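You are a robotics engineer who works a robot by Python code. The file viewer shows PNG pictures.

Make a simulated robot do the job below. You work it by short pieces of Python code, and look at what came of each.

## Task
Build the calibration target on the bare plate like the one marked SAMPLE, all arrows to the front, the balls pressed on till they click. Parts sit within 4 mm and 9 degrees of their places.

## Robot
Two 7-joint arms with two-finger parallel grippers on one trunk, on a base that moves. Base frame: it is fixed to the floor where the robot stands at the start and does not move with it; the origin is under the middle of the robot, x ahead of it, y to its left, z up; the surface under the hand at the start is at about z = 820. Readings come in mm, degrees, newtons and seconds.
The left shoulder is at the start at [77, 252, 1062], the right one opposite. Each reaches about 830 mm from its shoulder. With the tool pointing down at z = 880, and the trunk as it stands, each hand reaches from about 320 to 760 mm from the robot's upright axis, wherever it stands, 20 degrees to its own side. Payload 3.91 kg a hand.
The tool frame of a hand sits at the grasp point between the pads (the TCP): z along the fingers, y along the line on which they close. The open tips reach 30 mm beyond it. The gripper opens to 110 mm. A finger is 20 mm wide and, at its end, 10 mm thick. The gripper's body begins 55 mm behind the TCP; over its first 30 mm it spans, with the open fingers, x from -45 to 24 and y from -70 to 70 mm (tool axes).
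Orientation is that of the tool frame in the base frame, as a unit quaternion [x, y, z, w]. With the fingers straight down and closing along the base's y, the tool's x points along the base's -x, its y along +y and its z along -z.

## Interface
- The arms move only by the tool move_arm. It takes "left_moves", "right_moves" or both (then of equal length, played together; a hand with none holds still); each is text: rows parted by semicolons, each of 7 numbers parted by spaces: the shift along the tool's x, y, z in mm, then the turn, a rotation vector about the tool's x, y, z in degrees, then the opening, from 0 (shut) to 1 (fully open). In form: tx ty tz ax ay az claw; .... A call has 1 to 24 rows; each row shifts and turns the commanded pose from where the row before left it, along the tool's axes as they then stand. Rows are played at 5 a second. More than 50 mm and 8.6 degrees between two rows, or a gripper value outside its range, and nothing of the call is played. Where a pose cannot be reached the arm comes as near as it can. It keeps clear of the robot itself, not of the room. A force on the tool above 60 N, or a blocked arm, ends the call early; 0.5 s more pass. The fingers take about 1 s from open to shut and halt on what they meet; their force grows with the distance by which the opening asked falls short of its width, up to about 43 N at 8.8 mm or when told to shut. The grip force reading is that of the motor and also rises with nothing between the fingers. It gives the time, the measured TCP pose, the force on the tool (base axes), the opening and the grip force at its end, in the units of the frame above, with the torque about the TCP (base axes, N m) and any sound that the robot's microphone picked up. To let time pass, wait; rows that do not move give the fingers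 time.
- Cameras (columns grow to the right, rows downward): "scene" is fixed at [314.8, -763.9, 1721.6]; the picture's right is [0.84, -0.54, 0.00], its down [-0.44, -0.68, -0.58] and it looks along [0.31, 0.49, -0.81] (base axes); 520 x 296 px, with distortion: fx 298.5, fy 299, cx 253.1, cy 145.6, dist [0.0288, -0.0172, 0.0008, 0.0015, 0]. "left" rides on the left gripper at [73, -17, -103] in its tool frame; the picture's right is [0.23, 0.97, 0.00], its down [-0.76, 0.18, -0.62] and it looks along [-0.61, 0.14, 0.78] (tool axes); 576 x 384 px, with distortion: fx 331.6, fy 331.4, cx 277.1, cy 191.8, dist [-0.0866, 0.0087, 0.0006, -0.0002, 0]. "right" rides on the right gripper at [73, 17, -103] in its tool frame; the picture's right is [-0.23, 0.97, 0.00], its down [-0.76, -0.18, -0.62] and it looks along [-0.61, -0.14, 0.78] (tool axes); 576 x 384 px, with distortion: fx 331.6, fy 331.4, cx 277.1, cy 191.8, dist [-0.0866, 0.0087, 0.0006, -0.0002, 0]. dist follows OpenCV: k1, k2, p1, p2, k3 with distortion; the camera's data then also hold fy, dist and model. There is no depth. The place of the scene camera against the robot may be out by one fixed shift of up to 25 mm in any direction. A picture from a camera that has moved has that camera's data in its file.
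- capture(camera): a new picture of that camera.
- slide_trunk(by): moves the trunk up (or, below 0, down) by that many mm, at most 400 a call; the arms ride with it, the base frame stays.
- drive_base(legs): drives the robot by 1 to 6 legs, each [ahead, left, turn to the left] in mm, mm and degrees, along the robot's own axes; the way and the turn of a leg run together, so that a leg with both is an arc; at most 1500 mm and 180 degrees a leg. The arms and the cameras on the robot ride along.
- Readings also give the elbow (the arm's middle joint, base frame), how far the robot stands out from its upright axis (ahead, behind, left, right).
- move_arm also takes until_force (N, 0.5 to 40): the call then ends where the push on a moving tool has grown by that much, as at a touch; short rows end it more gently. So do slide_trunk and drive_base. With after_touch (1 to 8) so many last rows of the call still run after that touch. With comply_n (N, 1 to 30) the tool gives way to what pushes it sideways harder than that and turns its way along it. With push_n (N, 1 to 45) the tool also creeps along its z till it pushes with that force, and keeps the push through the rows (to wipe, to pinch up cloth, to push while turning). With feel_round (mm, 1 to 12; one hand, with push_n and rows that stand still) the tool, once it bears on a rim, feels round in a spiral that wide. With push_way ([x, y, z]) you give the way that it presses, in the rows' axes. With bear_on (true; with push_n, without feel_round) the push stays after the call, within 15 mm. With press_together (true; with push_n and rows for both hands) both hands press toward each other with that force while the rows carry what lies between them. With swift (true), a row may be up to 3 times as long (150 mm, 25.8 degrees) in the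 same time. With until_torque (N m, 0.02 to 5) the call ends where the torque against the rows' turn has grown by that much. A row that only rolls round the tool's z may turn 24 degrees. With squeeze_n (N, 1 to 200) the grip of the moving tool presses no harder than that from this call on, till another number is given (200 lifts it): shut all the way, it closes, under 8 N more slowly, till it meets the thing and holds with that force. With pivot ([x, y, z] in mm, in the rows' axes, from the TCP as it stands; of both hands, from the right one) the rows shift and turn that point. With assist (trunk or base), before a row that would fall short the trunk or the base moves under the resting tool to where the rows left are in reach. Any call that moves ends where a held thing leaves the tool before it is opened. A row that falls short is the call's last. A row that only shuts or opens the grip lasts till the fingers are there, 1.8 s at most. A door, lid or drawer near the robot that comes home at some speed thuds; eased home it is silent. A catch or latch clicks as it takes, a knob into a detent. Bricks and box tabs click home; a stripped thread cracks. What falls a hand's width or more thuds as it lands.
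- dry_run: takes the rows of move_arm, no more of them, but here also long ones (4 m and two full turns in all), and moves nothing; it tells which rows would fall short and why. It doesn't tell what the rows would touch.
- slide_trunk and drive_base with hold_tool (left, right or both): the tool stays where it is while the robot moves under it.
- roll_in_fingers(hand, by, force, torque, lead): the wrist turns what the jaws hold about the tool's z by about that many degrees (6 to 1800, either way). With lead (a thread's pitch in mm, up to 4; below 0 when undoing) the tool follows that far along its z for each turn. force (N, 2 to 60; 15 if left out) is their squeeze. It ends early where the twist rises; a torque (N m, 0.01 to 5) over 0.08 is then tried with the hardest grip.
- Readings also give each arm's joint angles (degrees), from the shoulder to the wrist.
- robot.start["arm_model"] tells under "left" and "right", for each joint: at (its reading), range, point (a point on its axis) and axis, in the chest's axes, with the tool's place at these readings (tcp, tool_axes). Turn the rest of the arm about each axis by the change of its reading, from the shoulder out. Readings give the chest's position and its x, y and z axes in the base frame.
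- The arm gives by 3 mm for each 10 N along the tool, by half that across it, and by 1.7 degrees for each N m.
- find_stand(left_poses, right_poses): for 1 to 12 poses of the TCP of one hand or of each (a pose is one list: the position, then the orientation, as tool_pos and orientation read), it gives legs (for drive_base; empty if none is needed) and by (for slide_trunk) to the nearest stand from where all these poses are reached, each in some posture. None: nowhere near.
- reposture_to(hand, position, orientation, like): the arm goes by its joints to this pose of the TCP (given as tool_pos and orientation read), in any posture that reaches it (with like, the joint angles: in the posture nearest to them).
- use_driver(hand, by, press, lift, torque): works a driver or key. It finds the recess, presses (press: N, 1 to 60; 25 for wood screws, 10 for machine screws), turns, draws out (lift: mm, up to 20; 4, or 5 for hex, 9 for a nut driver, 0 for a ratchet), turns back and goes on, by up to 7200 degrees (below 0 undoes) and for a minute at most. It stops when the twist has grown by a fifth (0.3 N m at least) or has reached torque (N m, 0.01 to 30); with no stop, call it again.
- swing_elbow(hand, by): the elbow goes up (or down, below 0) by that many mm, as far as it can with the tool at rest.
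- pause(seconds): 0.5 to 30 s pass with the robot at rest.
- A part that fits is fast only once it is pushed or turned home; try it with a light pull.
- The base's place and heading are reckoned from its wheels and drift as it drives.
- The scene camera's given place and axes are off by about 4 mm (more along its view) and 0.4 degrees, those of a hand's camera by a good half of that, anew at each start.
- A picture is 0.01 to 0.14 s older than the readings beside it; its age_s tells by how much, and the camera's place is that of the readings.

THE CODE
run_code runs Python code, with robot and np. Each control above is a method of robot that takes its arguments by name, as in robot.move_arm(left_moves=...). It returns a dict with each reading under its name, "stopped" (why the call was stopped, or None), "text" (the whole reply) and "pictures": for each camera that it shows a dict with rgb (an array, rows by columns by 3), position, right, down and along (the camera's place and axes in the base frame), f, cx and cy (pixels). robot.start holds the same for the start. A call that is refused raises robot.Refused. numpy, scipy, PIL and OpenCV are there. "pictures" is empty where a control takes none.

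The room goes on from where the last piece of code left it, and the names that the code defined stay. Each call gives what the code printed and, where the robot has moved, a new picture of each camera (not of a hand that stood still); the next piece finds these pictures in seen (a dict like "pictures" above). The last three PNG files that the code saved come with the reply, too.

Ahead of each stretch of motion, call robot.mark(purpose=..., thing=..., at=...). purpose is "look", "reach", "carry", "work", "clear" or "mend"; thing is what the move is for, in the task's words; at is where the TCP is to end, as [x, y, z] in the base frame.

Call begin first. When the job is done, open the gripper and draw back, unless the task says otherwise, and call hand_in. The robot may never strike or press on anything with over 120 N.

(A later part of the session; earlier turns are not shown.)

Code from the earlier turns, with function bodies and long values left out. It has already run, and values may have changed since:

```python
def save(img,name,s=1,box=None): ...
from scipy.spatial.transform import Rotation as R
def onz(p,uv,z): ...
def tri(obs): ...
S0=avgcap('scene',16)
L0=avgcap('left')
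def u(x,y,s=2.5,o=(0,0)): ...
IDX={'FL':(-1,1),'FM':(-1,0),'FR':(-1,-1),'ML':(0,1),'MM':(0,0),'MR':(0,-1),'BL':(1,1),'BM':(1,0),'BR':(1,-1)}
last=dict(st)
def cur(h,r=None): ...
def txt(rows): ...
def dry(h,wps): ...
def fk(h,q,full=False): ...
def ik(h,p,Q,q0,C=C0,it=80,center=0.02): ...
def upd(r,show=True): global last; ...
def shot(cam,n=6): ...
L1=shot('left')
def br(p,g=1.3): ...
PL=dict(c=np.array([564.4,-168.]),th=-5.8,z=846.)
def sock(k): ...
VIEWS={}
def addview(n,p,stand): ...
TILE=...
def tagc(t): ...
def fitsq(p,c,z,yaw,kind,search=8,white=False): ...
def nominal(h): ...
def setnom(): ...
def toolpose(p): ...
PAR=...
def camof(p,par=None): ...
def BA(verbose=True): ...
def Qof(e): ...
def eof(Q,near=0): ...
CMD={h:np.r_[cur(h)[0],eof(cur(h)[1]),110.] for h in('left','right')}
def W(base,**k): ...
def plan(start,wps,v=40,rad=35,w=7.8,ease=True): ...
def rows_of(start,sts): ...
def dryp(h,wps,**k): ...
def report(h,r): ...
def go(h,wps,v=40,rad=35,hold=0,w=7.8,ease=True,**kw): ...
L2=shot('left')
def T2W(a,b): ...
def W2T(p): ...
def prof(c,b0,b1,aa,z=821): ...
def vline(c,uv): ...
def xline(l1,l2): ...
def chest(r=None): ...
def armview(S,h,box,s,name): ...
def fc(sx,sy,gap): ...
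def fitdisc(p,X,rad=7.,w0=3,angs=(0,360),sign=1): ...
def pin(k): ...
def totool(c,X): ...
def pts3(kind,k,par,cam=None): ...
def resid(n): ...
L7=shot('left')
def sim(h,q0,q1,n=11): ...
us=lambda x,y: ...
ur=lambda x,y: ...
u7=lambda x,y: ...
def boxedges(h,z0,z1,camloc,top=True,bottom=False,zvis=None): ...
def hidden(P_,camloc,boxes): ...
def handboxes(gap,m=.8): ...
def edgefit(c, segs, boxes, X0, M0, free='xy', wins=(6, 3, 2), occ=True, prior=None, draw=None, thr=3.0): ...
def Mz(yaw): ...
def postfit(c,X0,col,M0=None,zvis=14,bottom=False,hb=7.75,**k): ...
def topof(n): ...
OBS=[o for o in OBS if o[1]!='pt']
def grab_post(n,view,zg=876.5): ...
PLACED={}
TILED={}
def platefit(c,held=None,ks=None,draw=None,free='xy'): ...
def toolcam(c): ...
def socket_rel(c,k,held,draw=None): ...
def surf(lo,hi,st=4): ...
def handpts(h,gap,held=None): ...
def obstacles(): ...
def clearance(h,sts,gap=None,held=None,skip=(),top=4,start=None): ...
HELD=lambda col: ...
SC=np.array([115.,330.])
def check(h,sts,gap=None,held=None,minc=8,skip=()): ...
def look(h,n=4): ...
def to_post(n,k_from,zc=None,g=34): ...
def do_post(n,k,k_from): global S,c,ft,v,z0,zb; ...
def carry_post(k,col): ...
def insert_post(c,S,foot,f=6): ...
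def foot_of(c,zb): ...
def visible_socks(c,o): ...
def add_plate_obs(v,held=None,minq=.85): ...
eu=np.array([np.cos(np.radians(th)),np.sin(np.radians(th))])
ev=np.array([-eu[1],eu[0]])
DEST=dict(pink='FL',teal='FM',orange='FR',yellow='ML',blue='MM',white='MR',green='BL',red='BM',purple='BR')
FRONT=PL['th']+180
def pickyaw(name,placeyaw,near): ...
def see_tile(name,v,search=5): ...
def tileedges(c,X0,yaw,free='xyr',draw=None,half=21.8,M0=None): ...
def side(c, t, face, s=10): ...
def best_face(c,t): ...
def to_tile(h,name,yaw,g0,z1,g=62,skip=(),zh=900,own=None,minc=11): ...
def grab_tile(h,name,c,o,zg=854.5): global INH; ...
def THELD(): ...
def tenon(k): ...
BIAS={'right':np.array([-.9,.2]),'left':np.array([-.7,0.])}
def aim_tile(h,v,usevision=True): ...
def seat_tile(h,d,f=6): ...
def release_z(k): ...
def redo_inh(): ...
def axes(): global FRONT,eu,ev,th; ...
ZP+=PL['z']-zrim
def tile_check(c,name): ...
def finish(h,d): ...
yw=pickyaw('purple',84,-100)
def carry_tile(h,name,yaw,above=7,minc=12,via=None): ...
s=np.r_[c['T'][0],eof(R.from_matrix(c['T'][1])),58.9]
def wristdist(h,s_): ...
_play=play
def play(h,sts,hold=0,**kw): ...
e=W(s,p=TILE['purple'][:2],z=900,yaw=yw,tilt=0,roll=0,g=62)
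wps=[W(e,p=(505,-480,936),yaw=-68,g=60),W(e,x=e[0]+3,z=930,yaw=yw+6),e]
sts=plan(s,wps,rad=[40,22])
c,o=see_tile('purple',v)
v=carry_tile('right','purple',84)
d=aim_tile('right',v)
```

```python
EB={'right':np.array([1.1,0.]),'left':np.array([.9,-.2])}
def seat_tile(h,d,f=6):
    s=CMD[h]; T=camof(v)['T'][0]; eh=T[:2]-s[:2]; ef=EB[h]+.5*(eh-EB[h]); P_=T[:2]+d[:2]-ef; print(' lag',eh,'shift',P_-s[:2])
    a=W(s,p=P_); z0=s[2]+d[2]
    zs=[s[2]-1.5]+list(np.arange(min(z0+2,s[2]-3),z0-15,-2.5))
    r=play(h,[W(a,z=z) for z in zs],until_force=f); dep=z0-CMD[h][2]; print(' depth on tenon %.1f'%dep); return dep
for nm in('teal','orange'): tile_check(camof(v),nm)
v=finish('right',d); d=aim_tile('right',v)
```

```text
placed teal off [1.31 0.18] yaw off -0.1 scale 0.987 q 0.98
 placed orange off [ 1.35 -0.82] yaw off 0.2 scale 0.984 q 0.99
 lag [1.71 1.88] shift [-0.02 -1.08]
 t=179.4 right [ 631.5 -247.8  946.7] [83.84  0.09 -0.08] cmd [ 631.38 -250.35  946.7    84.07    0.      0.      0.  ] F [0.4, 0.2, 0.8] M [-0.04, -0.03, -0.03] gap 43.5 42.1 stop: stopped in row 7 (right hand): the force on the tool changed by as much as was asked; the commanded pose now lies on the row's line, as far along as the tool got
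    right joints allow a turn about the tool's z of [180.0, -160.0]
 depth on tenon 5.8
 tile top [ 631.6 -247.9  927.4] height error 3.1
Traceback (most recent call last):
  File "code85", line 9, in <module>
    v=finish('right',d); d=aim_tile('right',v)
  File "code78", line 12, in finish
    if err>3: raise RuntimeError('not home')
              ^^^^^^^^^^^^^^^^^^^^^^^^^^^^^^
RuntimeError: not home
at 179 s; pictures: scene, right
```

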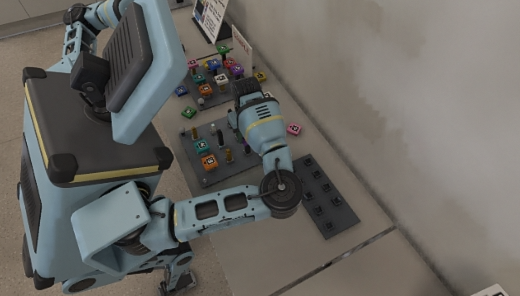

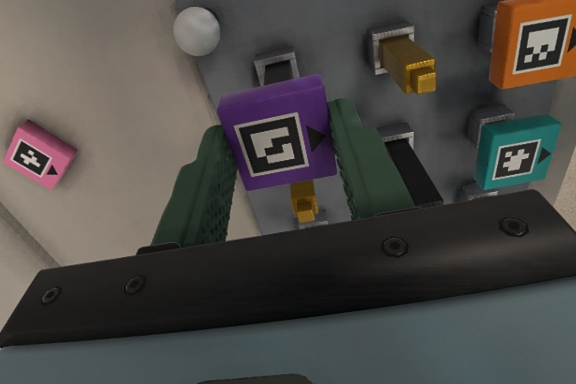

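```python
v=VIEWS[list(VIEWS)[-1]]; d=aim_tile('right',v)
def camfix(p,held=None):
    c=camof(p); f=platefit(c,held=held,free='xyz')
    if f is not None and f['n']>60 and f['inl']>.85: c['position']=c['position']-f['M']@f['v']
    return c
names=list(VIEWS); print([(n,W2T(VIEWS[n]['tcp'][0]).round(0),round(VIEWS[n]['tcp'][0][2])) for n in names[-26:] if 'tcp' in VIEWS[n]])
def post_h(n,k):
    # with the post standing in its socket, the top's image gives its height
    c=camof(VIEWS[n]); col=PLACED[k]; best=[]
    for dz in np.arange(-4,5.1,1):
        o=postfit(c,np.r_[sock(k)[:2],ZP+dz],col,zvis=24,free='xy',wins=(3,2,1.5))
        if o is not None: best.append((round(float(np.linalg.norm(o['v'])),2),dz,o['v'].round(1).tolist(),o['inl']))
    print(n,k,col,sorted(best)[:2])
for n,k in(('R127','BL'),('R133','BM'),('R141','FL'),('R141','FR'),('R138','FM'),(names[-1],'MR'),(names[-2],'MR'),(names[-2],'MM')): post_h(n,k)
Sc=camof(S0)
for nm,obs in dict(purple=[(Sc,u(963,583,11,(150,15))),(camof(L2),u(1203,578,8,(400,150)))],pink=[(Sc,u(468,519,11,(150,15))),(camof(L0),u(1012,623))]).items():
    X,e=tri(obs); print('sample',nm,X,W2T(X)-SC,e)
for nm,(vv,k,zs) in dict(purple=(L2,'BR',(922,925,928)),blue=(L1,'MM',(922,925,928)),orange=(L1,'FR',(877,880,883)),orange7=(L7,'FR',(877,880,883))).items():
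    for z in zs:
        P_=T2W(*(SC+np.array(IDX[k])*72+[4,0])); o=fitsq(camof(vv),P_,z,FRONT,'tag',8); print(nm,z,W2T(o['c'])-np.array(IDX[k])*72-[4,0],round(o['scale'],3),round(o['q'],2))
```

```text
tile moved in hand by [-0.01  0.  ] scale 0.988 q 0.95
 plate fit (array([ 0.48, -0.14,  0.17]), 211, np.float64(0.91))
 offset to tenon [ 0.69 -0.9   4.92]
[('R126', array([ 246., -257.]), 938), ('R127', array([69., -1.]), 905), ('R128', array([ 175., -367.]), 958), ('R129', array([-3.,  2.]), 907), ('R130', array([ 175., -312.]), 915), ('R131', array([-73.,  -0.]), 908), ('R132', array([ 243., -367.]), 962), ('R133', array([ 70., -72.]), 906), ('R134', array([ 246., -315.]), 937), ('R135', array([ -2., -72.]), 909), ('R136', array([ 173., -425.]), 915), ('R137', array([-73., -73.]), 907), ('R138', array([-75., -71.]), 883), ('R139', array([  69., -247.]), 901), ('R140', array([  70., -244.]), 855), ('R141', array([-74.,  -2.]), 916), ('R142', array([-73.,   0.]), 901), ('R143', array([  40., -380.]), 899), ('R144', array([  38., -379.]), 854), ('R145', array([-74., -73.]), 912), ('R146', array([-73., -73.]), 899), ('R147', array([ -60., -252.]), 930), ('R148', array([ -51., -427.]), 900), ('R149', array([ -53., -427.]), 855), ('R150', array([ 73., -70.]), 956), ('R151', array([ 71., -71.]), 947)]
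R127 BL k [(0.68, np.float64(3.0), [0.5, -0.5], np.float64(0.48)), (1.22, np.float64(4.0), [-0.2, -1.2], np.float64(0.62))]
R133 BM g [(0.64, np.float64(2.0), [-0.2, 0.6], np.float64(0.49)), (0.78, np.float64(3.0), [-0.8, -0.0], np.float64(0.47))]
R141 FL g [(0.1, np.float64(2.0), [0.0, -0.1], np.float64(0.46)), (0.78, np.float64(1.0), [0.6, 0.5], np.float64(0.67))]
R141 FR w [(0.73, np.float64(0.0), [-0.6, -0.4], np.float64(0.59)), (0.98, np.float64(-1.0), [-0.0, -1.0], np.float64(0.64))]
R138 FM w [(0.67, np.float64(0.0), [-0.4, 0.5], np.float64(0.6)), (1.04, np.float64(1.0), [-1.0, 0.0], np.float64(0.55))]
R151 MR g [(0.7, np.float64(2.0), [0.5, 0.5], np.float64(0.61)), (0.87, np.float64(3.0), [0.9, 0.1], np.float64(0.57))]
R150 MR g [(0.75, np.float64(3.0), [0.7, 0.3], np.float64(0.59)), (0.79, np.float64(2.0), [0.3, 0.7], np.float64(0.63))]
R150 MM k [(1.24, np.float64(4.0), [1.1, 0.5], np.float64(1.0)), (1.24, np.float64(5.0), [1.1, 0.5], np.float64(1.0))]
sample purple [782.67  66.37 927.57] [ 74.1  -73.01] [array([ 0.1, -0.1]), array([ 0.1, -0.5])]
sample pink [656.84 227.59 901.33] [-67.83  74.23] [array([-0. ,  0.1]), array([0.1, 0.2])]
purple 922 [116.52 338.54] 1.014 0.96
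purple 925 [115.35 333.99] 0.999 0.96
purple 928 [114.18 329.44] 0.985 0.96
blue 922 [117.68 337.41] 1.007 0.92
blue 925 [115.89 333.52] 0.997 0.92
blue 928 [114.1  329.62] 0.989 0.93
orange 877 [115.15 332.33] 0.992 0.97
orange 880 [114.3  329.68] 0.984 0.97
orange 883 [113.44 327.03] 0.975 0.97
orange7 877 [116.77 329.21] 0.998 0.97
orange7 880 [114.51 329.66] 0.985 0.97
orange7 883 [112.24 330.1 ] 0.972 0.97
at 179 s; pictures: b.png
```

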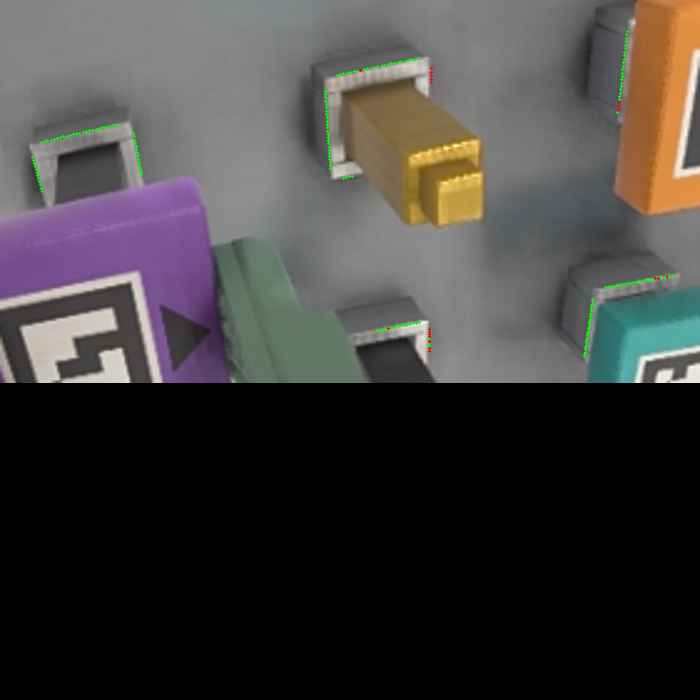

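```python
LEN={'w':39.3,'g':63.3,'k':87.3}; SC=np.array([114.3,329.6]); TILED['BR']='purple'
s=CMD['right']; op=W(s,g=58); yw=pickyaw('pink',84,27); e=W(op,p=TILE['pink'][:2],z=900,yaw=yw,g=62)
sts=plan(op,[W(op,z=982),W(e,p=(735,-249),z=982,yaw=58,g=60),W(e,x=e[0]-8,z=922,yaw=yw+2),e],rad=[14,50,15])
print([round(wristdist('right',x)) for x in sts]); print(clearance('right',sts,skip=('postBR',),start=op))
check('right',sts,minc=-99,skip=('postBR',))
print(dry('right',[(w_[:3],Qof(w_[3:6]),.5) for w_ in (W(op,z=982),e,W(e,z=854),W(e,z=900),W(e,p=(740,-203,985),yaw=45),W(e,p=sock('FL')[:2],z=985,yaw=84),W(e,p=sock('FL')[:2],z=922,yaw=84))])['text'])
```

```text
[444, 456, 482, 507, 531, 553, 574, 595, 616, 630, 634]
[(5.6, ('finger', 'tileBR'), [631.0, -250.0, 959.0, 84.0])]
 clearance [(5.6, ('finger', 'tileBR'), [631.0, -250.0, 959.0, 84.0])]
every row is in reach
at 179 s; pictures: scene
```

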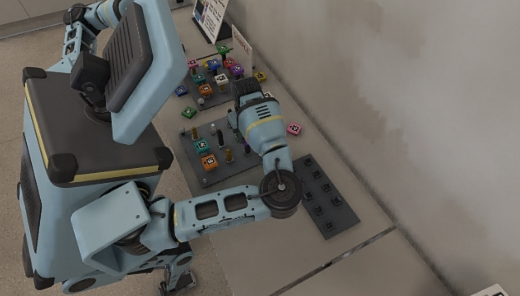

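```python
robot.mark(purpose='reach',thing='pink tile',at=[e[0],e[1],854])
r=play('right',[op]+sts); v=look('right'); c,o=see_tile('pink',v); assert o['q']>.85
OBS.append((v['name'],'tag','pink',o['cor'],.4))
v=grab_tile('right','pink',c,o)
```

```text
t=182.5 right [ 840.4 -245.4  900.3] [27.43 -0.42  0.22] cmd [ 839.89 -248.45  900.     27.34    0.      0.     62.  ] F [-0.9, 0.1, 0.7] M [-0.05, -0.02, 0.0] gap 61.4 0.0 stop: None
    right joints allow a turn about the tool's z of [170.0, -170.0]
 tag pink [-0.29 -0.5 ] yaw 117.3 scale 0.987 q 0.98
 t=184.5 right [ 840.8 -250.1  854. ] [27.54 -0.31  0.19] cmd [ 839.07 -250.98  854.74   27.18    0.      0.      0.  ] F [-0.5, 0.2, 0.8] M [-0.01, -0.02, 0.01] gap 43.2 42.3 stop: None
    right joints allow a turn about the tool's z of [160.0, -170.0]
 in hand [-0.41  0.45 17.89] yaw rel 89.77 scale 0.988 q 0.91
at 185 s; pictures: scene, right
```

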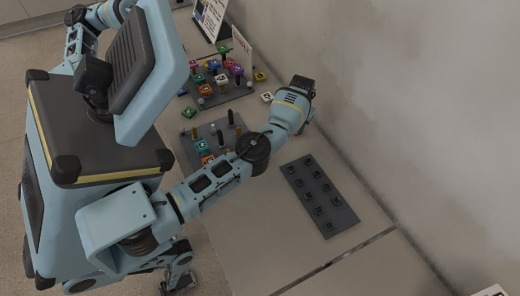

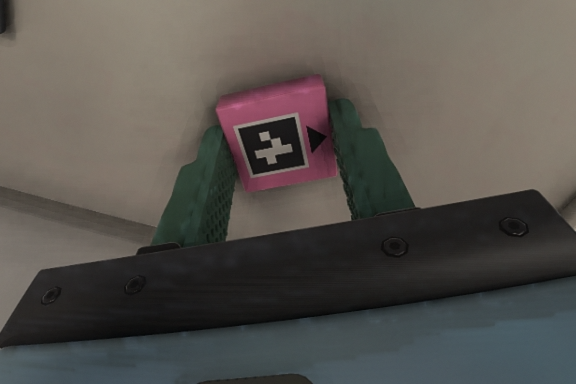

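```python
def hoverpose(h,name,yaw,above=7):
    k=DEST[name]; s=CMD[h]; rel=np.degrees(np.arctan2(*((Qof((yaw,0,0)).as_matrix()@INH['M'])[1::-1,0]))); yaw+=(FRONT-rel+180)%360-180
    off=Qof((yaw,0,0)).apply(INH['p']+[0,0,14.9]); return W(s,p=tenon(k)-off+np.r_[BIAS[h],above],yaw=yaw)
def carry_via(h,name,e,wps,rad,minc=10):
    k=DEST[name]; sts=plan(CMD[h],wps+[W(e,dz=8)],rad=rad,w=8.3)+[W(e,dz=2.5),e]; print(len(sts),[round(wristdist(h,x)) for x in sts])
    check(h,sts,44,THELD(),minc,('post'+k,))
    robot.mark(purpose='carry',thing=name+' tile',at=list(e[:3]-[0,0,15]))
    r=play(h,sts,hold=int(len(sts)<24)); return look(h)
s=CMD['right']; e=hoverpose('right','pink',84)
v=carry_via('right','pink',e,[W(s,dz=35),W(s,p=(735,-200,975),yaw=45),W(e,z=975,yaw=e[3]-2)],[22,50,24])
d=aim_tile('right',v)
```

```text
16 [630, 625, 605, 587, 569, 549, 527, 507, 488, 472, 458, 446, 438, 435, 435, 434]
 clearance [(24.0, ('held', 'postMM'), [604.0, -138.0, 975.0, 66.0]), (25.2, ('held', 'postBL'), [637.0, -154.0, 975.0, 61.0])]
 t=188.0 right [502.4 -89.6 935.8] [84.48  0.39  0.42] cmd [503.23 -90.68 936.59  84.25   0.     0.     0.  ] F [0.3, -0.2, 0.9] M [-0.01, 0.02, 0.04] gap 43.2 42.8 stop: None
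    right joints allow a turn about the tool's z of [150.0, -190.0]
 tile moved in hand by [-0.02 -0.03] scale 0.990 q 0.88
 plate fit (array([-0.07,  0.99, -0.93]), 201, np.float64(0.99))
 offset to tenon [ 1.61 -0.77 -6.63]
at 188 s; pictures: scene, right, b.png
```

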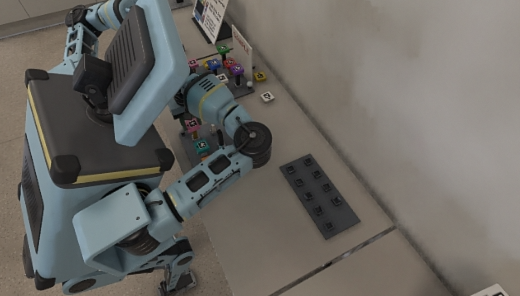

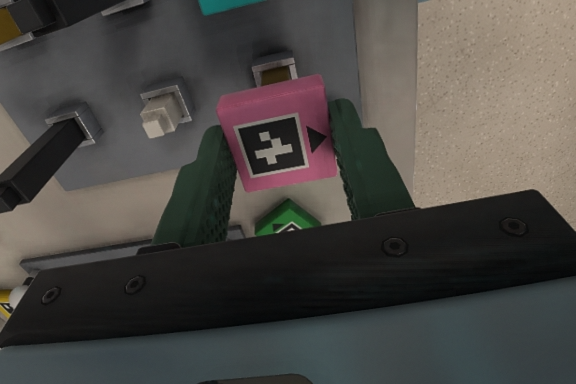

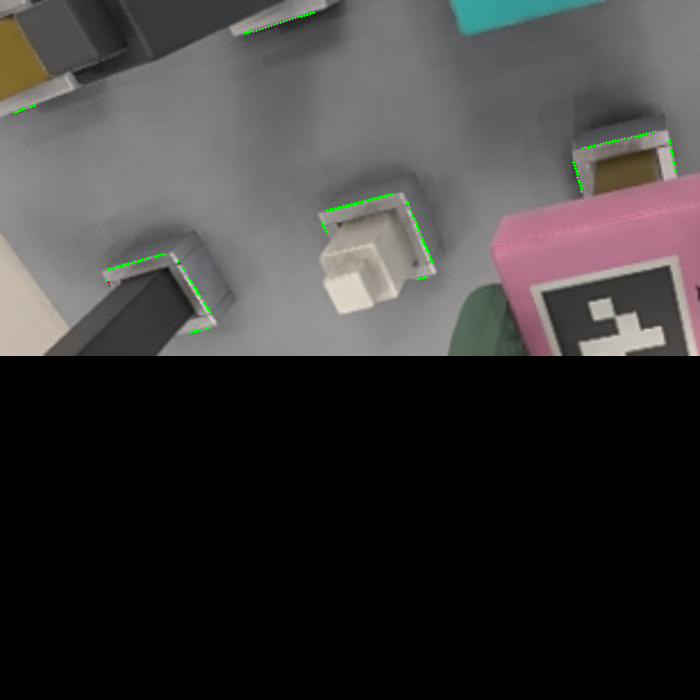

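```python
v=finish('right',d); d=aim_tile('right',v)
```

```text
lag [-0.53  1.12] shift [ 0.79 -0.21]
 t=190.3 right [504.4 -89.4 921.7] [84.48  0.39  0.42] cmd [504.02 -90.89 921.7   84.25   0.     0.     0.  ] F [0.2, -0.9, 0.2] M [0.01, 0.04, 0.02] gap 43.2 42.8 stop: stopped in row 8 (right hand): the force on the tool changed by as much as was asked; the commanded pose now lies on the row's line, as far along as the tool got
    right joints allow a turn about the tool's z of [150.0, -190.0]
 depth on tenon 8.3
 tile top [503.82 -89.14 903.55] height error -0.2
 tile moved in hand by [-0.01 -0.03] scale 0.990 q 0.89
 plate fit (array([ 0.03,  0.6 , -0.27]), 173, np.float64(0.98))
 offset to tenon [ 0.05 -0.92  7.94]
at 190 s; pictures: scene, right, b.png
```

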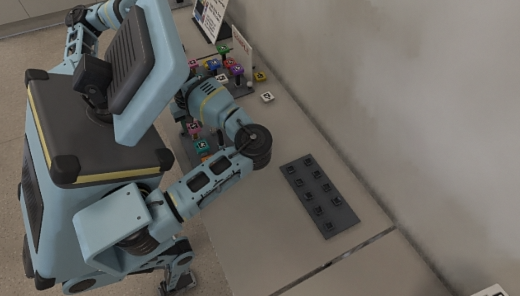

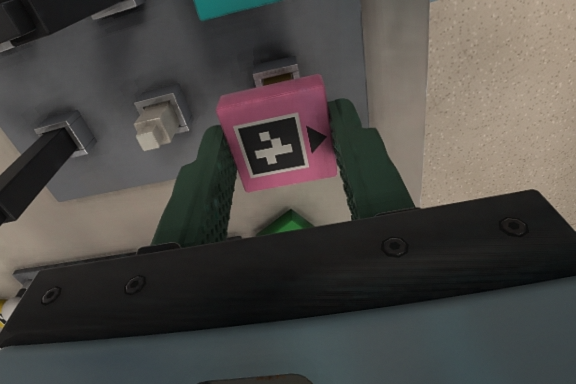

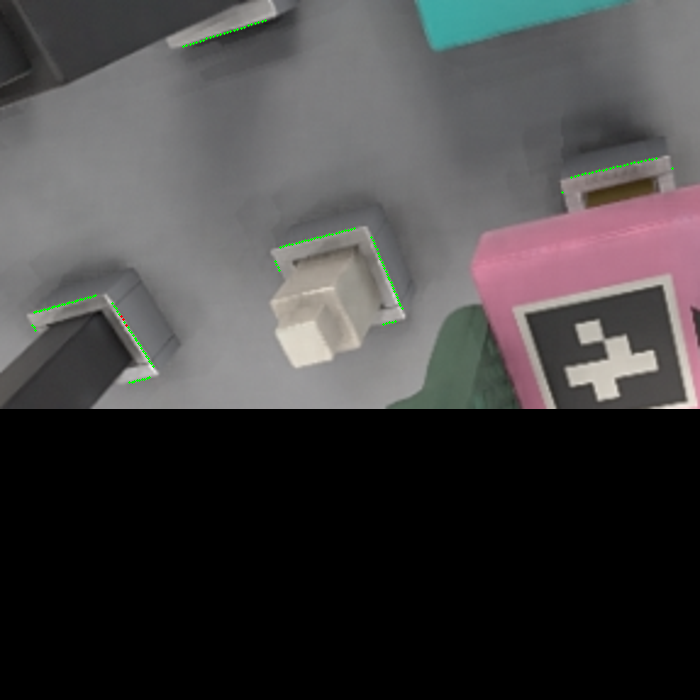

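```python
s=CMD['right']; op=W(s,g=58); park=W(op,p=(520,-570,975),yaw=20,g=70)
stsR=[op]+plan(op,[W(op,z=985),W(op,p=(545,-380,985),yaw=48,g=65),park],rad=[22,80])
print([round(wristdist('right',x)) for x in stsR]); print(clearance('right',stsR[1:],start=op,skip=('postFL',)))
yw=pickyaw('red',84,30); eL=W(CMD['left'],p=TILE['red'][:2],z=900,yaw=yw,g=62)
stsL=plan(CMD['left'],[W(eL,z=960),eL],v=22,rad=45); print(len(stsR),len(stsL),clearance('left',stsL),clearance('left',[W(eL,z=854)],start=eL,skip=('loosered',)))
stsL=[CMD['left'].copy()]*(len(stsR)-len(stsL))+stsL
print(robot.dry_run(left_moves=txt(rows_of(CMD['left'],stsL)),right_moves=txt(rows_of(CMD['right'],stsR)))['text'])
```

```text
[433, 434, 440, 429, 406, 386, 369, 355, 345, 337, 331, 326, 324, 324, 329, 335, 339]
[(5.6, ('finger', 'tileFL'), [504.0, -91.0, 935.0, 84.0]), (45.4, ('finger', 'tileBR'), [529.0, -265.0, 985.0, 62.0])]
17 9 [] [(13.8, ('finger', 'looseblue'), [531.0, 259.0, 854.0, 33.0])]
every row is in reach
at 190 s; pictures: scene
```

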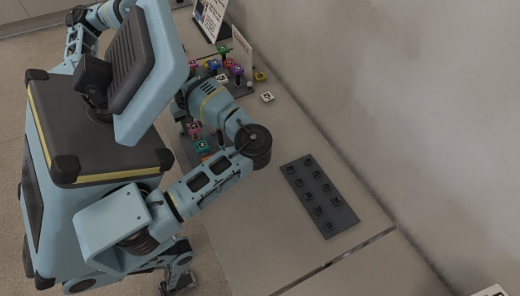

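```python
robot.mark(purpose='clear',thing='pink tile',at=list(park[:3]))
r=play('right',[op]); stsR=stsR[1:]; stsL=stsL[1:]
robot.mark(purpose='reach',thing='red tile',at=[eL[0],eL[1],854])
r=upd(robot.move_arm(left_moves=txt(rows_of(CMD['left'],stsL)),right_moves=txt(rows_of(CMD['right'],stsR))))
CMD['left']=stsL[-1].copy(); CMD['right']=stsR[-1].copy(); report('left',r); report('right',r)
v=look('left'); c,o=see_tile('red',v); OBS.append((v['name'],'tag','red',o['cor'],.4))
S7=shot('scene'); save(br(S7,1.4),'a.png',10,(150,60,290,200))
```

```text
t=190.8 right [504.4 -89.4 921.7] [84.48  0.39  0.42] cmd [504.02 -90.89 921.7   84.25   0.     0.    58.  ] F [1.4, -0.2, -0.2] M [0.02, -0.01, 0.02] gap 58.0 0.1 stop: None
    left_mean force [-0.14, -0.01, -0.3]
    right_mean force [0.09, 0.15, 0.39]
    right joints allow a turn about the tool's z of [150.0, -190.0]
 t=194.4 left [528.8 259.2 901.8] [33.1  -0.18 -0.19] cmd [530.8  258.88 900.    32.92   0.     0.    62.  ] F [-0.5, 0.4, 0.1] M [0.02, 0.02, -0.02] gap 61.3 0.1 stop: None
    left joints allow a turn about the tool's z of [60.0, -280.0]
    right joints allow a turn about the tool's z of [140.0, -190.0]
 t=194.4 right [ 523.2 -567.6  974.6] [20.28 -0.    0.  ] cmd [ 520. -570.  975.   20.    0.    0.   70.] F [0.7, -0.2, 0.2] M [-0.01, 0.01, -0.04] gap 69.6 0.1 stop: None
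    left joints allow a turn about the tool's z of [60.0, -280.0]
    right joints allow a turn about the tool's z of [140.0, -190.0]
 tag red [0.18 0.09] yaw 122.9 scale 0.992 q 0.99
at 194 s; pictures: scene, right, left, a.png
```

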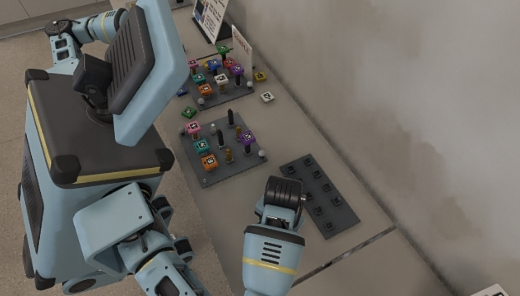

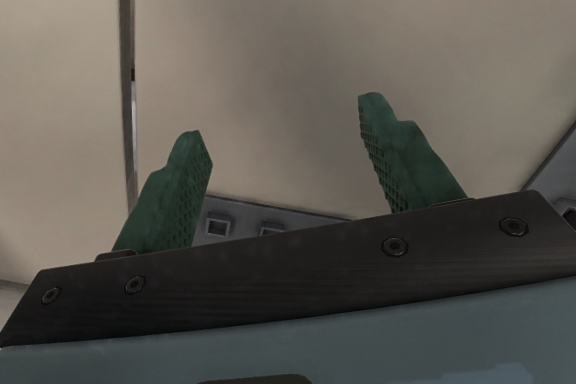

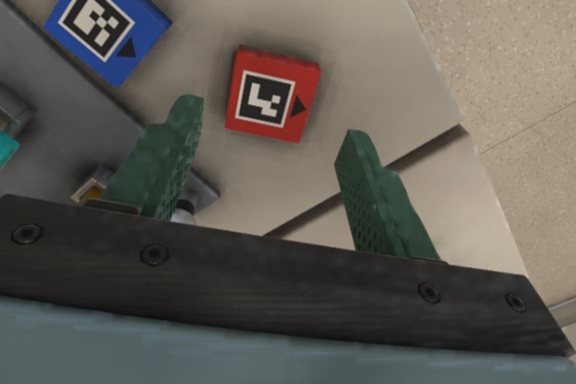

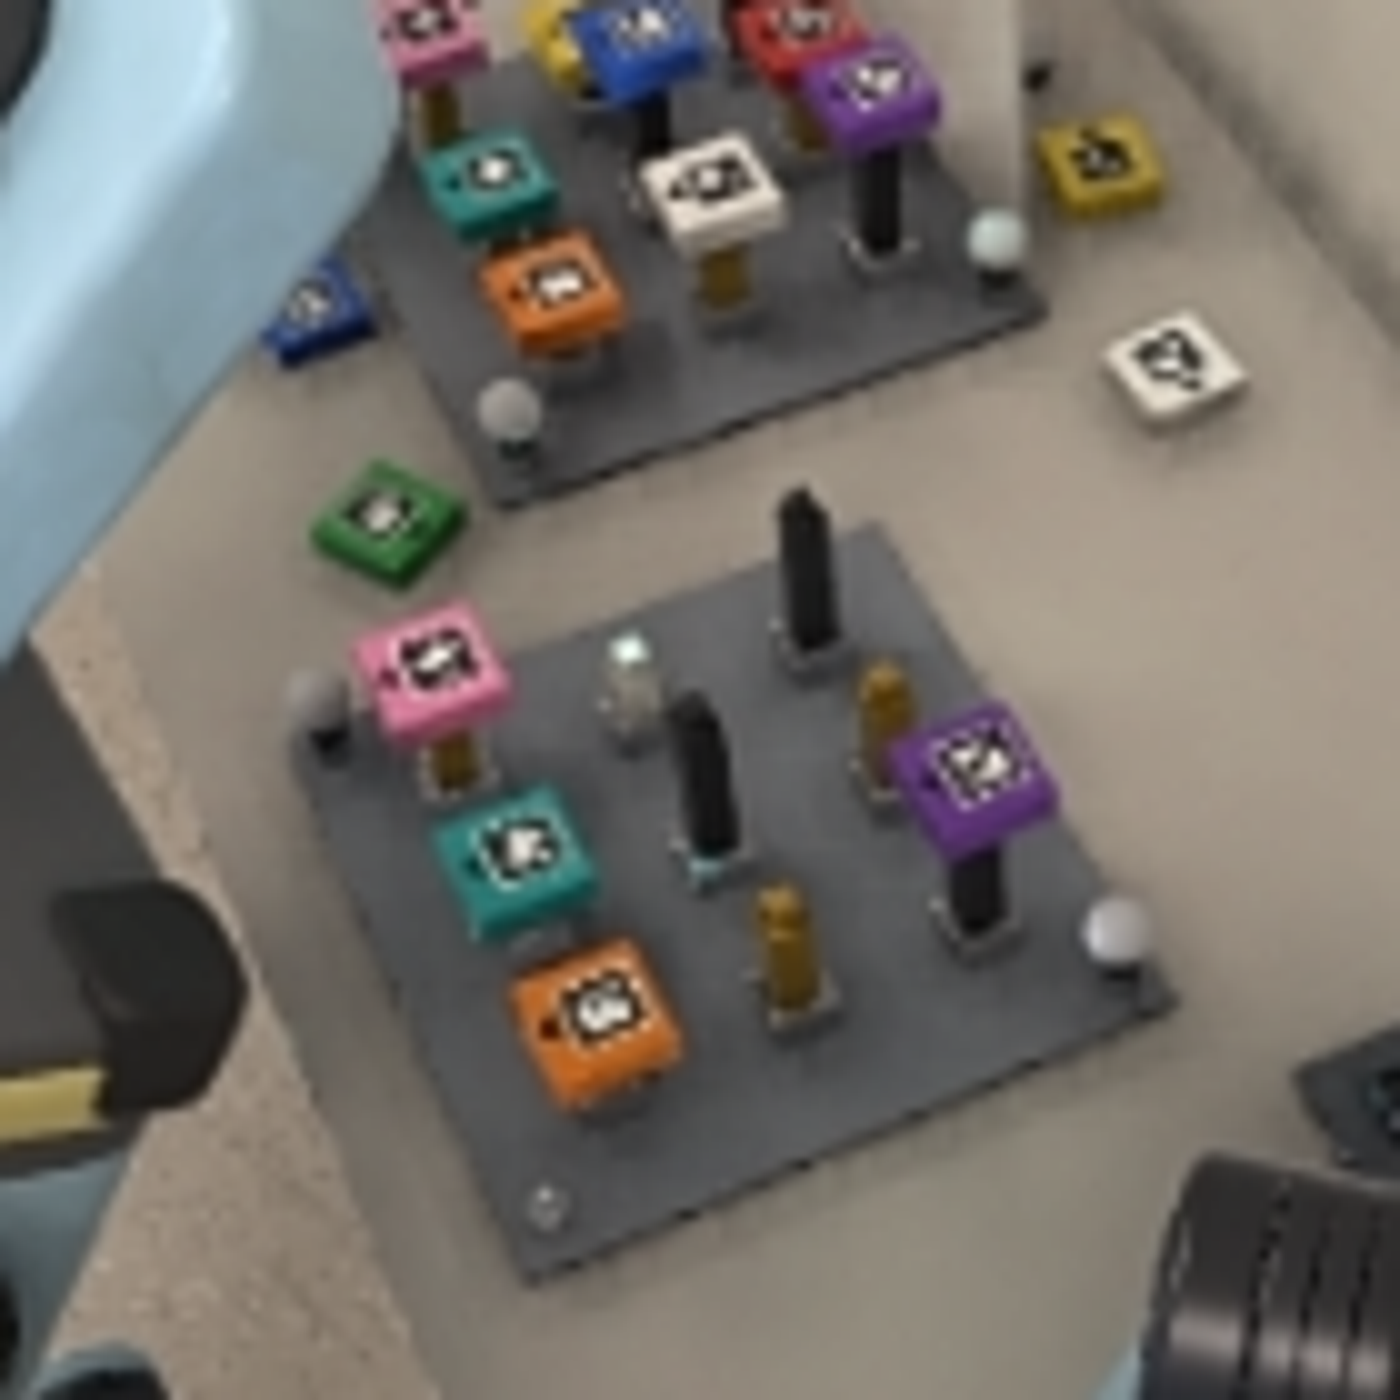

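```python
v=grab_tile('left','red',c,o)
v=carry_tile('left','red',84)
d=aim_tile('left',v)
```

```text
t=196.3 left [531.8 259.1 856.4] [33.1  -0.14 -0.08] cmd [531.89 258.65 853.78  32.86   0.     0.     0.  ] F [0.2, -0.9, 0.9] M [-0.04, -0.02, 0.02] gap 43.5 42.1 stop: None
    left joints allow a turn about the tool's z of [60.0, -280.0]
 in hand [-0.29  0.54 19.66] yaw rel 90.01 scale 0.992 q 0.96
 place yaw 84.0
 zc 972.348742049819 [18] [(16.9, ('held', 'postBL'), [626.0, -125.0, 972.0, 76.0]), (21.5, ('finger', 'looseblue'), [532.0, 259.0, 868.0, 33.0])]
 clearance [(16.9, ('held', 'postBL'), [626.0, -125.0, 972.0, 76.0]), (21.5, ('finger', 'looseblue'), [532.0, 259.0, 868.0, 33.0])]
 t=200.2 left [ 638.3 -175.3  938.8] [83.84 -0.24 -0.09] cmd [ 639.25 -177.37  938.35   84.02    0.      0.      0.  ] F [0.7, 0.5, -0.1] M [-0.01, 0.0, -0.01] gap 43.5 42.4 stop: None
    left joints allow a turn about the tool's z of [150.0, -190.0]
 tile moved in hand by [-0.06  0.01] scale 0.993 q 0.96
 plate fit (array([-0.3 , -1.06,  1.05]), 220, np.float64(0.89))
 offset to tenon [ 1.26 -1.97 -7.96]
at 200 s; pictures: scene, left, b.png
```

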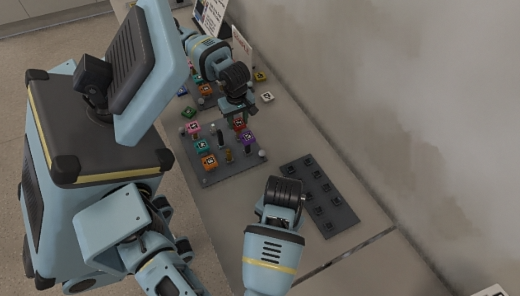

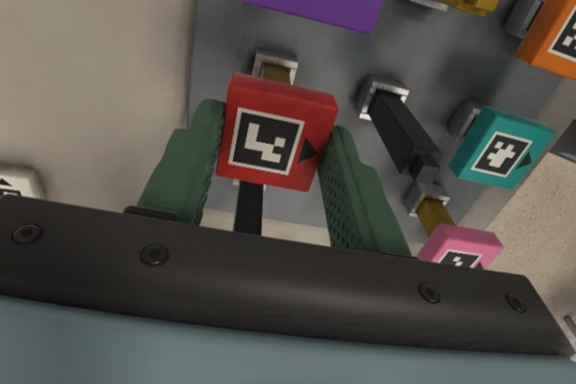

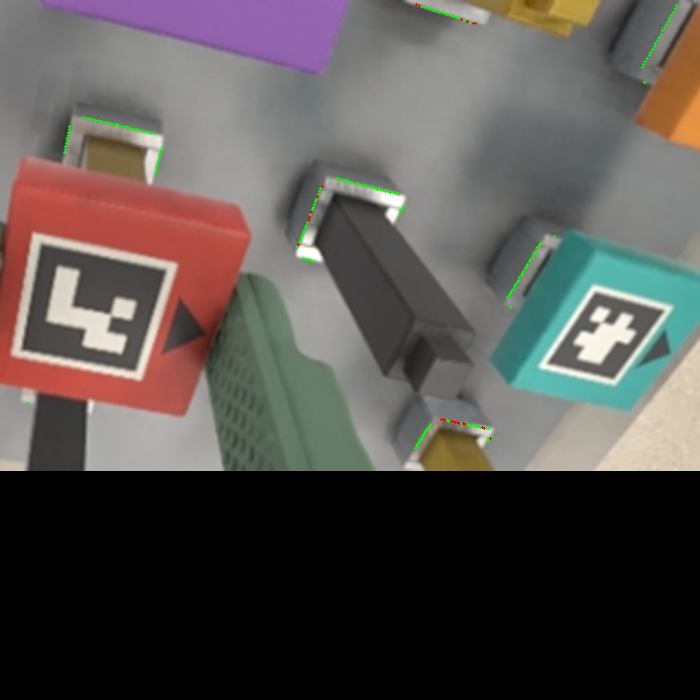

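```python
add_plate_obs(v,THELD(),.8)
for n in names[-2:]+['R153']:
    if n in VIEWS and abs(W2T(VIEWS[n]['tcp'][0])).max()<90: pass
def reBA(vb=True):
    global ZP
    z=PL['z']; BA(False); axes(); ZP+=PL['z']-z
    if vb: print(PAR['mleft'],PAR['mright'],PAR['plate'],PAR['g'],ZP)
reBA(); redo_inh(); d=aim_tile('left',v)
v=finish('left',d); d=aim_tile('left',v)
```

```text
L158 [-0.31 -1.09  1.06  0.06] 220 0.91 ['FL', 'FM', 'FR', 'ML', 'MM', 'BL', 'BM']
[-4.05  2.32  1.59 -0.34  0.22 -0.05] [-2.34 -2.39 -0.62  0.02 -0.16 -0.06] [ 567.89 -169.58   -5.99  844.43   71.92] [835.82  23.68 839.7 ] 825.6871639683322
 in hand [-0.32  0.5  19.56] 0.9621616042271649
 tile moved in hand by [-0.06  0.01] scale 0.991 q 0.96
 plate fit (array([-0.03,  0.02, -0.08]), 221, np.float64(0.91))
 offset to tenon [ 1.23 -2.01 -8.01]
 lag [-0.58  2.06] shift [ 0.48 -0.88]
 t=202.6 left [ 640.2 -177.2  922.5] [83.68 -0.24 -0.09] cmd [ 639.73 -178.25  922.5    84.02    0.      0.      0.  ] F [0.5, 0.4, 0.2] M [-0.01, -0.02, -0.02] gap 43.5 42.6 stop: stopped in row 8 (left hand): the force on the tool changed by as much as was asked; the commanded pose now lies on the row's line, as far along as the tool got
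    left joints allow a turn about the tool's z of [150.0, -190.0]
 depth on tenon 7.8
 tile top [ 639.78 -176.91  903.49] height error -0.5
 tile moved in hand by [-0.06  0.  ] scale 0.991 q 0.96
 plate fit (array([1.02, 0.23, 0.15]), 213, np.float64(0.84))
 offset to tenon [-0.3  -0.14  8.39]
at 203 s; pictures: scene, left, b.png
```

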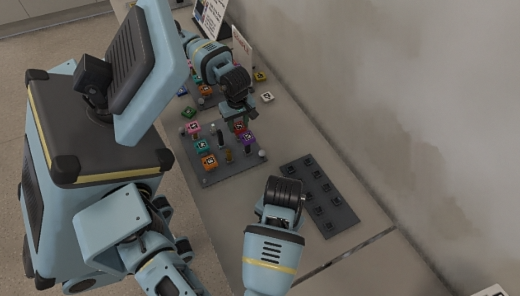

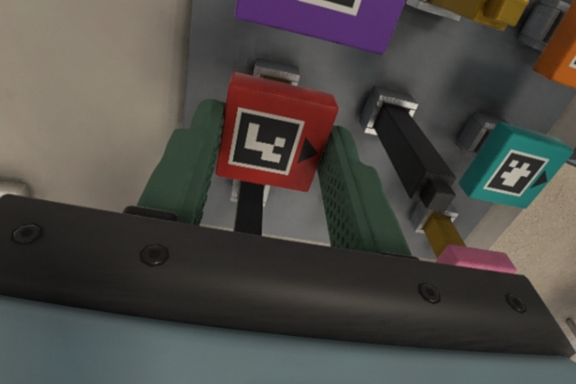

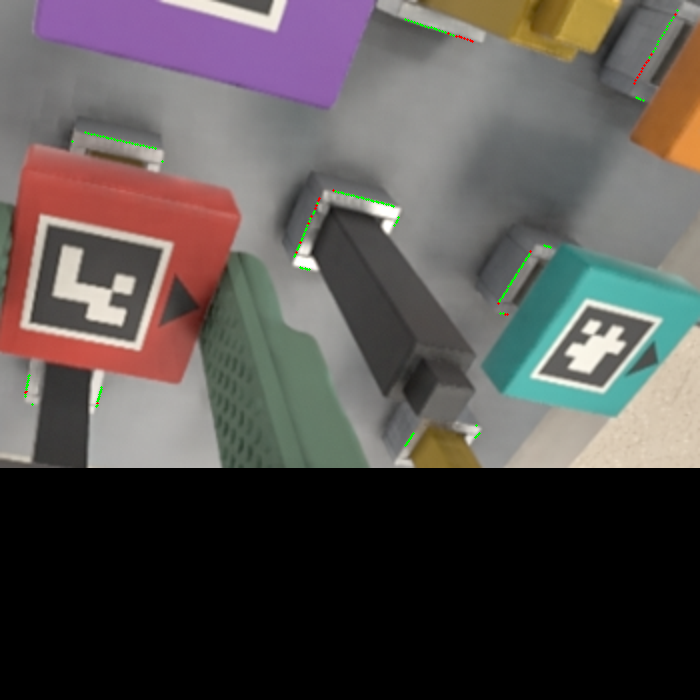

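```python
PROF=np.array([[-40,40],[0,42],[40,38],[78,38],[84,68],[115,68],[160,58],[195,46],[300,48]])
def armclear(h,s_,q0,C=None,names=('sign','wall','poster'),center=0.02):
    C=C or chest(); q,er,el=ik(h,s_[:3],Qof(s_[3:6]),q0,C,it=40,center=center); return armclear_q(h,q,C,names),q,er,el
def armclear_q(h,q,C,names=('sign','wall','poster')):
    p,T,pts,ax=fk(h,q,True); pts=C[0]+pts@C[1].T; ax=ax@C[1].T; w=pts[5]; d=ax[4]*np.sign(ax[4]@(pts[3]-w)); e1=np.cross(d,[0,0,1.]); e1/=np.linalg.norm(e1); e2=np.cross(d,e1)
    an=np.radians(np.arange(0,360,10)); P_=np.vstack([w+d*t+np.interp(t,*PROF.T)*(np.outer(np.cos(an),e1)+np.outer(np.sin(an),e2)) for t in list(range(-36,300,6))])
    Tt=np.c_[(P_[:,:2]-PL['c'])@np.c_[eu,ev],P_[:,2]]; B=obstacles(); out={'slope':round(float(np.degrees(np.arcsin(d[2]))))}
    for n in names:
        lo,hi=B[n]; qq=np.maximum(lo-Tt,Tt-hi); out[n]=round(float((np.linalg.norm(np.maximum(qq,0),axis=1)+np.minimum(qq.max(1),0)).min()))
    return out
s=CMD['left']; op=W(s,g=58); yw=pickyaw('white',-6,87); e=W(op,p=TILE['white'][:2],z=900,yaw=yw,g=62); print(e)
q=np.array(last['left_joint angles']); print(q,last['left_elbow'])
for s_ in(e,W(e,z=854),W(e,z=854,yaw=60)):
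    for cen in(0,.02): print(armclear('left',s_,q,center=cen))
sts=plan(op,[W(op,z=962),W(e,p=(750,-140),z=962,g=60),W(e,x=e[0]-8,y=e[1]-6,z=920),e],rad=[14,50,15])
print([round(wristdist('left',x)) for x in sts]); print(clearance('left',sts,skip=('postBM',),start=op),clearance('left',[W(e,z=854)],start=e,skip=('loosewhite',)))
check('left',sts,minc=-99,skip=('postBM',))
print(dry('left',[(w_[:3],Qof(w_[3:6]),.5) for w_ in (W(op,z=962),e,W(e,z=854),W(e,z=890),W(e,p=(750,-120,980),yaw=55),W(e,p=sock('MR')[:2],z=980,yaw=-6),W(e,p=sock('MR')[:2],z=922,yaw=-6))])['text'])
```

```text
[848.72 -54.47 900.    87.45   0.     0.    62.  ]
[131.3  12.4 -91.9  93.4 -81.4  89.3 -15.4] [562.4, 122.4, 1111.7]
({'slope': -1, 'sign': 40, 'wall': 66, 'poster': 248}, array([126.27,   4.1 , -94.37,  34.25, -84.4 ,  90.96, -62.4 ]), np.float64(2.268066557140332e-13), array([ 568.08,   73.97, 1081.93]))
({'slope': -1, 'sign': 40, 'wall': 66, 'poster': 248}, array([126.15,   4.11, -93.92,  34.25, -84.83,  91.1 , -62.38]), np.float64(6.951480208806173e-14), array([ 568.12,   74.  , 1081.41]))
({'slope': 3, 'sign': 25, 'wall': 65, 'poster': 247}, array([122.31,   4.24, -95.43,  34.62, -85.53,  86.91, -62.18]), np.float64(6.065817302258628e-14), array([ 568.73,   74.85, 1058.27]))
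({'slope': 3, 'sign': 24, 'wall': 65, 'poster': 247}, array([121.84,   4.28, -93.83,  34.62, -87.08,  87.41, -62.15]), np.float64(1.3023206770488723e-13), array([ 568.71,   75.  , 1056.38]))
({'slope': 3, 'sign': 25, 'wall': 65, 'poster': 247}, array([122.1 ,   4.26, -94.7 ,  34.61, -86.23,  87.14, -89.63]), np.float64(1.2183239600983872e-13), array([ 568.72,   74.91, 1057.41]))
({'slope': 3, 'sign': 24, 'wall': 65, 'poster': 247}, array([121.78,   4.28, -93.63,  34.61, -87.27,  87.47, -89.61]), np.float64(1.4835021306244535e-13), array([ 568.71,   75.  , 1056.15]))
[485, 493, 516, 540, 562, 581, 597, 614, 626, 629]
[(5.6, ('finger', 'tileBM'), [640.0, -178.0, 935.0, 84.0]), (18.9, ('finger', 'postMM'), [640.0, -178.0, 935.0, 84.0]), (31.9, ('finger', 'postBL'), [705.0, -155.0, 962.0, 86.0])] []
 clearance [(5.6, ('finger', 'tileBM'), [640.0, -178.0, 935.0, 84.0]), (18.9, ('finger', 'postMM'), [640.0, -178.0, 935.0, 84.0])]
every row is in reach
at 203 s; pictures: scene
```

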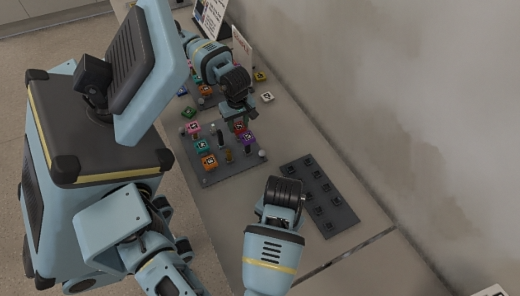

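```python
robot.mark(purpose='reach',thing='white tile',at=[e[0],e[1],854])
r=play('left',[op]+sts); print(armclear_q('left',np.array(r['left_joint angles']),chest()),r['left_elbow'])
v=look('left',6); Lw=v; c,o=see_tile('white',v)
save(br(v,1.2)[::-1,::-1],'a.png',2.5)
```

```text
t=205.4 left [848.9 -55.2 900.8] [87.16 -0.17  0.32] cmd [848.72 -54.47 900.    87.45   0.     0.    62.  ] F [-0.1, -0.3, -0.1] M [0.01, -0.01, 0.0] gap 61.3 0.0 stop: None
    left joints allow a turn about the tool's z of [110.0, -230.0]
{'slope': -1, 'sign': 39, 'wall': 64, 'poster': 249} [565.7, 72.0, 1081.5]
 tag white [ 0.9  -0.53] yaw -92.4 scale 0.978 q 0.99
at 205 s; pictures: scene, left, a.png
```

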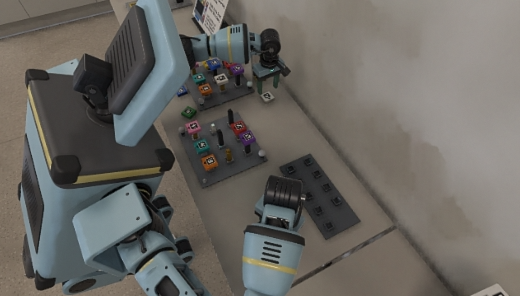

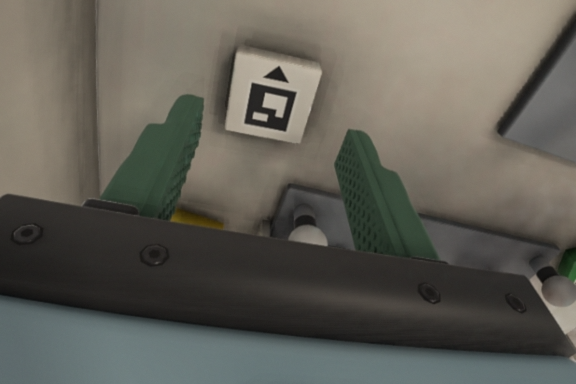

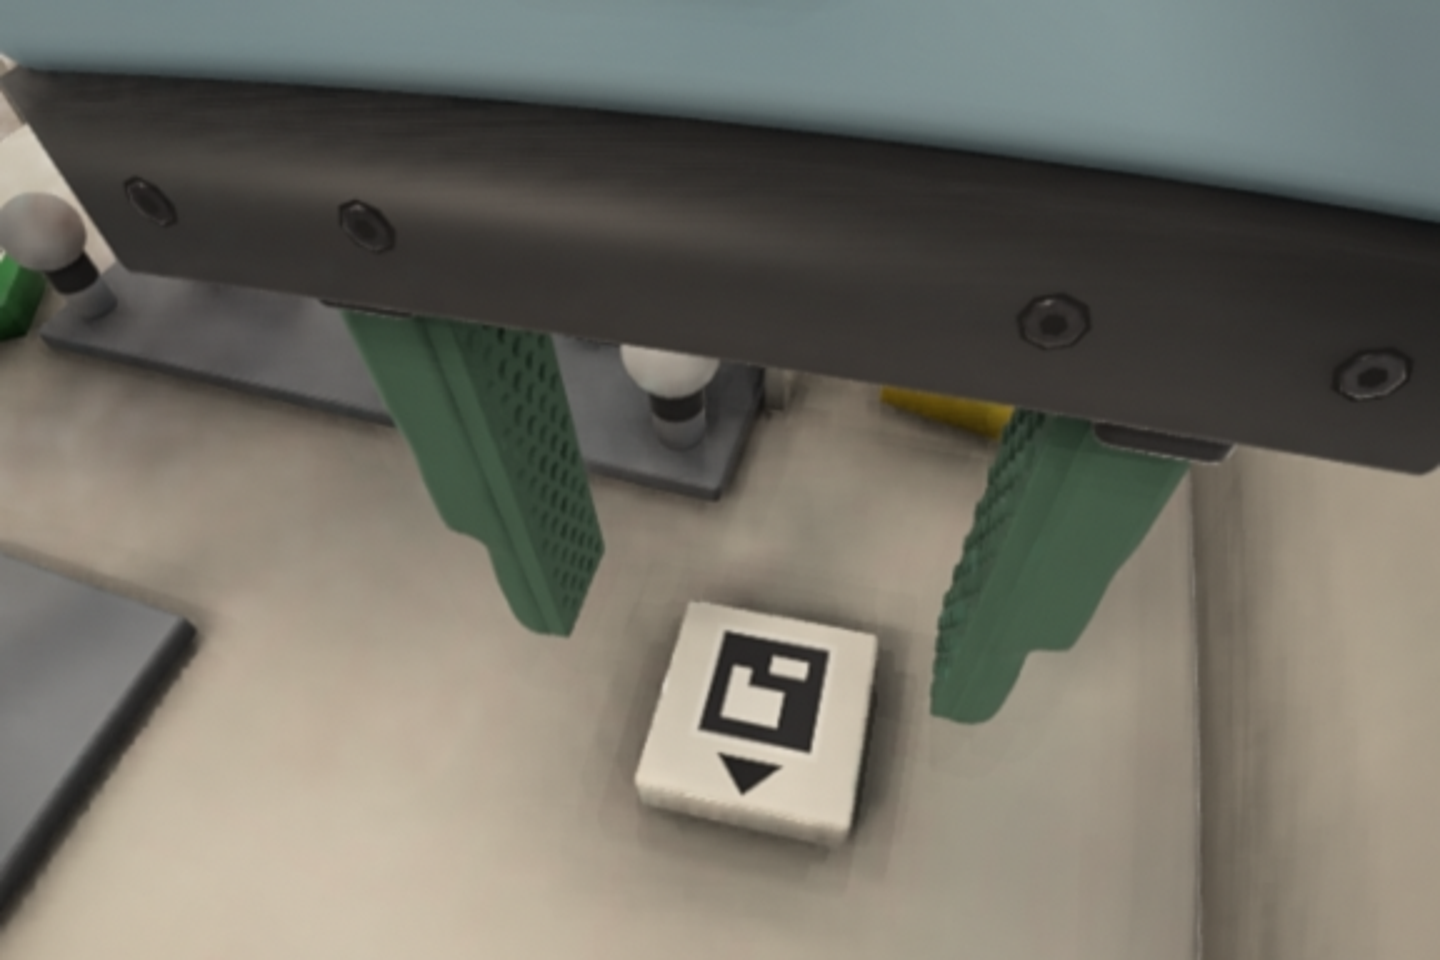

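```python
OBS.append((v['name'],'tag','white',o['cor'],.5))
uf=lambda x,y:u(1440-1-x,960-1-y)
print('cam',W2T(c['position']),c['position'][2])
print('sign foot',[W2T(onz(c,uf(*p_),820.8)) for p_ in((768,412),(790,410),(796,378))])
aa=np.arange(355,400,1.5); print(aa); print(prof(c,90,170,aa,820.8).round(0))
save(br(v,1.5),'a.png',12,(240,175,300,250))
vv=grab_tile('left','white',c,o); c=camof(vv); print('cam',W2T(c['position']),c['position'][2]); print(prof(c,100,170,aa,820.8).round(0))
print(armclear_q('left',np.array(last['left_joint angles']),chest()))
Sw=shot('scene'); save(br(Sw,1.5),'b.png',12,(205,10,315,120))
```

```text
cam [286.71  75.97] 1001.9751236863798
sign foot [array([243.53, 238.47]), array([249.61, 241.04]), array([248.03, 254.57])]
[355.  356.5 358.  359.5 361.  362.5 364.  365.5 367.  368.5 370.  371.5 373.  374.5 376.  377.5 379.  380.5 382.  383.5 385.  386.5 388.  389.5 391.  392.5
 394.  395.5 397.  398.5]
[73. 71. 70. 69. 69. 67. 58. 43. 44. 47. 50. 51. 54. 53. 54. 54. 54. 56. 59. 58. 59. 60. 62. 63. 64. 63. 62. 63. 63. 63.]
 t=207.2 left [848.  -53.4 854.5] [87.89 -0.25  0.24] cmd [849.62 -54.58 854.37  87.88   0.     0.     0.  ] F [0.8, -0.2, 0.7] M [-0.05, -0.03, 0.03] gap 43.0 42.5 stop: None
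    left joints allow a turn about the tool's z of [110.0, -230.0]
 in hand [-0.05  0.13 19.03] yaw rel -180.09 scale 0.985 q 0.93
cam [286.42  76.4 ] 956.4469233580123
[94. 94. 93. 91. 87. 76. 64. 68. 69. 67. 70. 73. 75. 73. 71. 71. 73. 76. 76. 60. 45. 31. 17.  4.  0.  0.  0.  0.  0.  0.]
{'slope': 3, 'sign': 24, 'wall': 64, 'poster': 249}
at 207 s; pictures: scene, left, a.png, b.png
```

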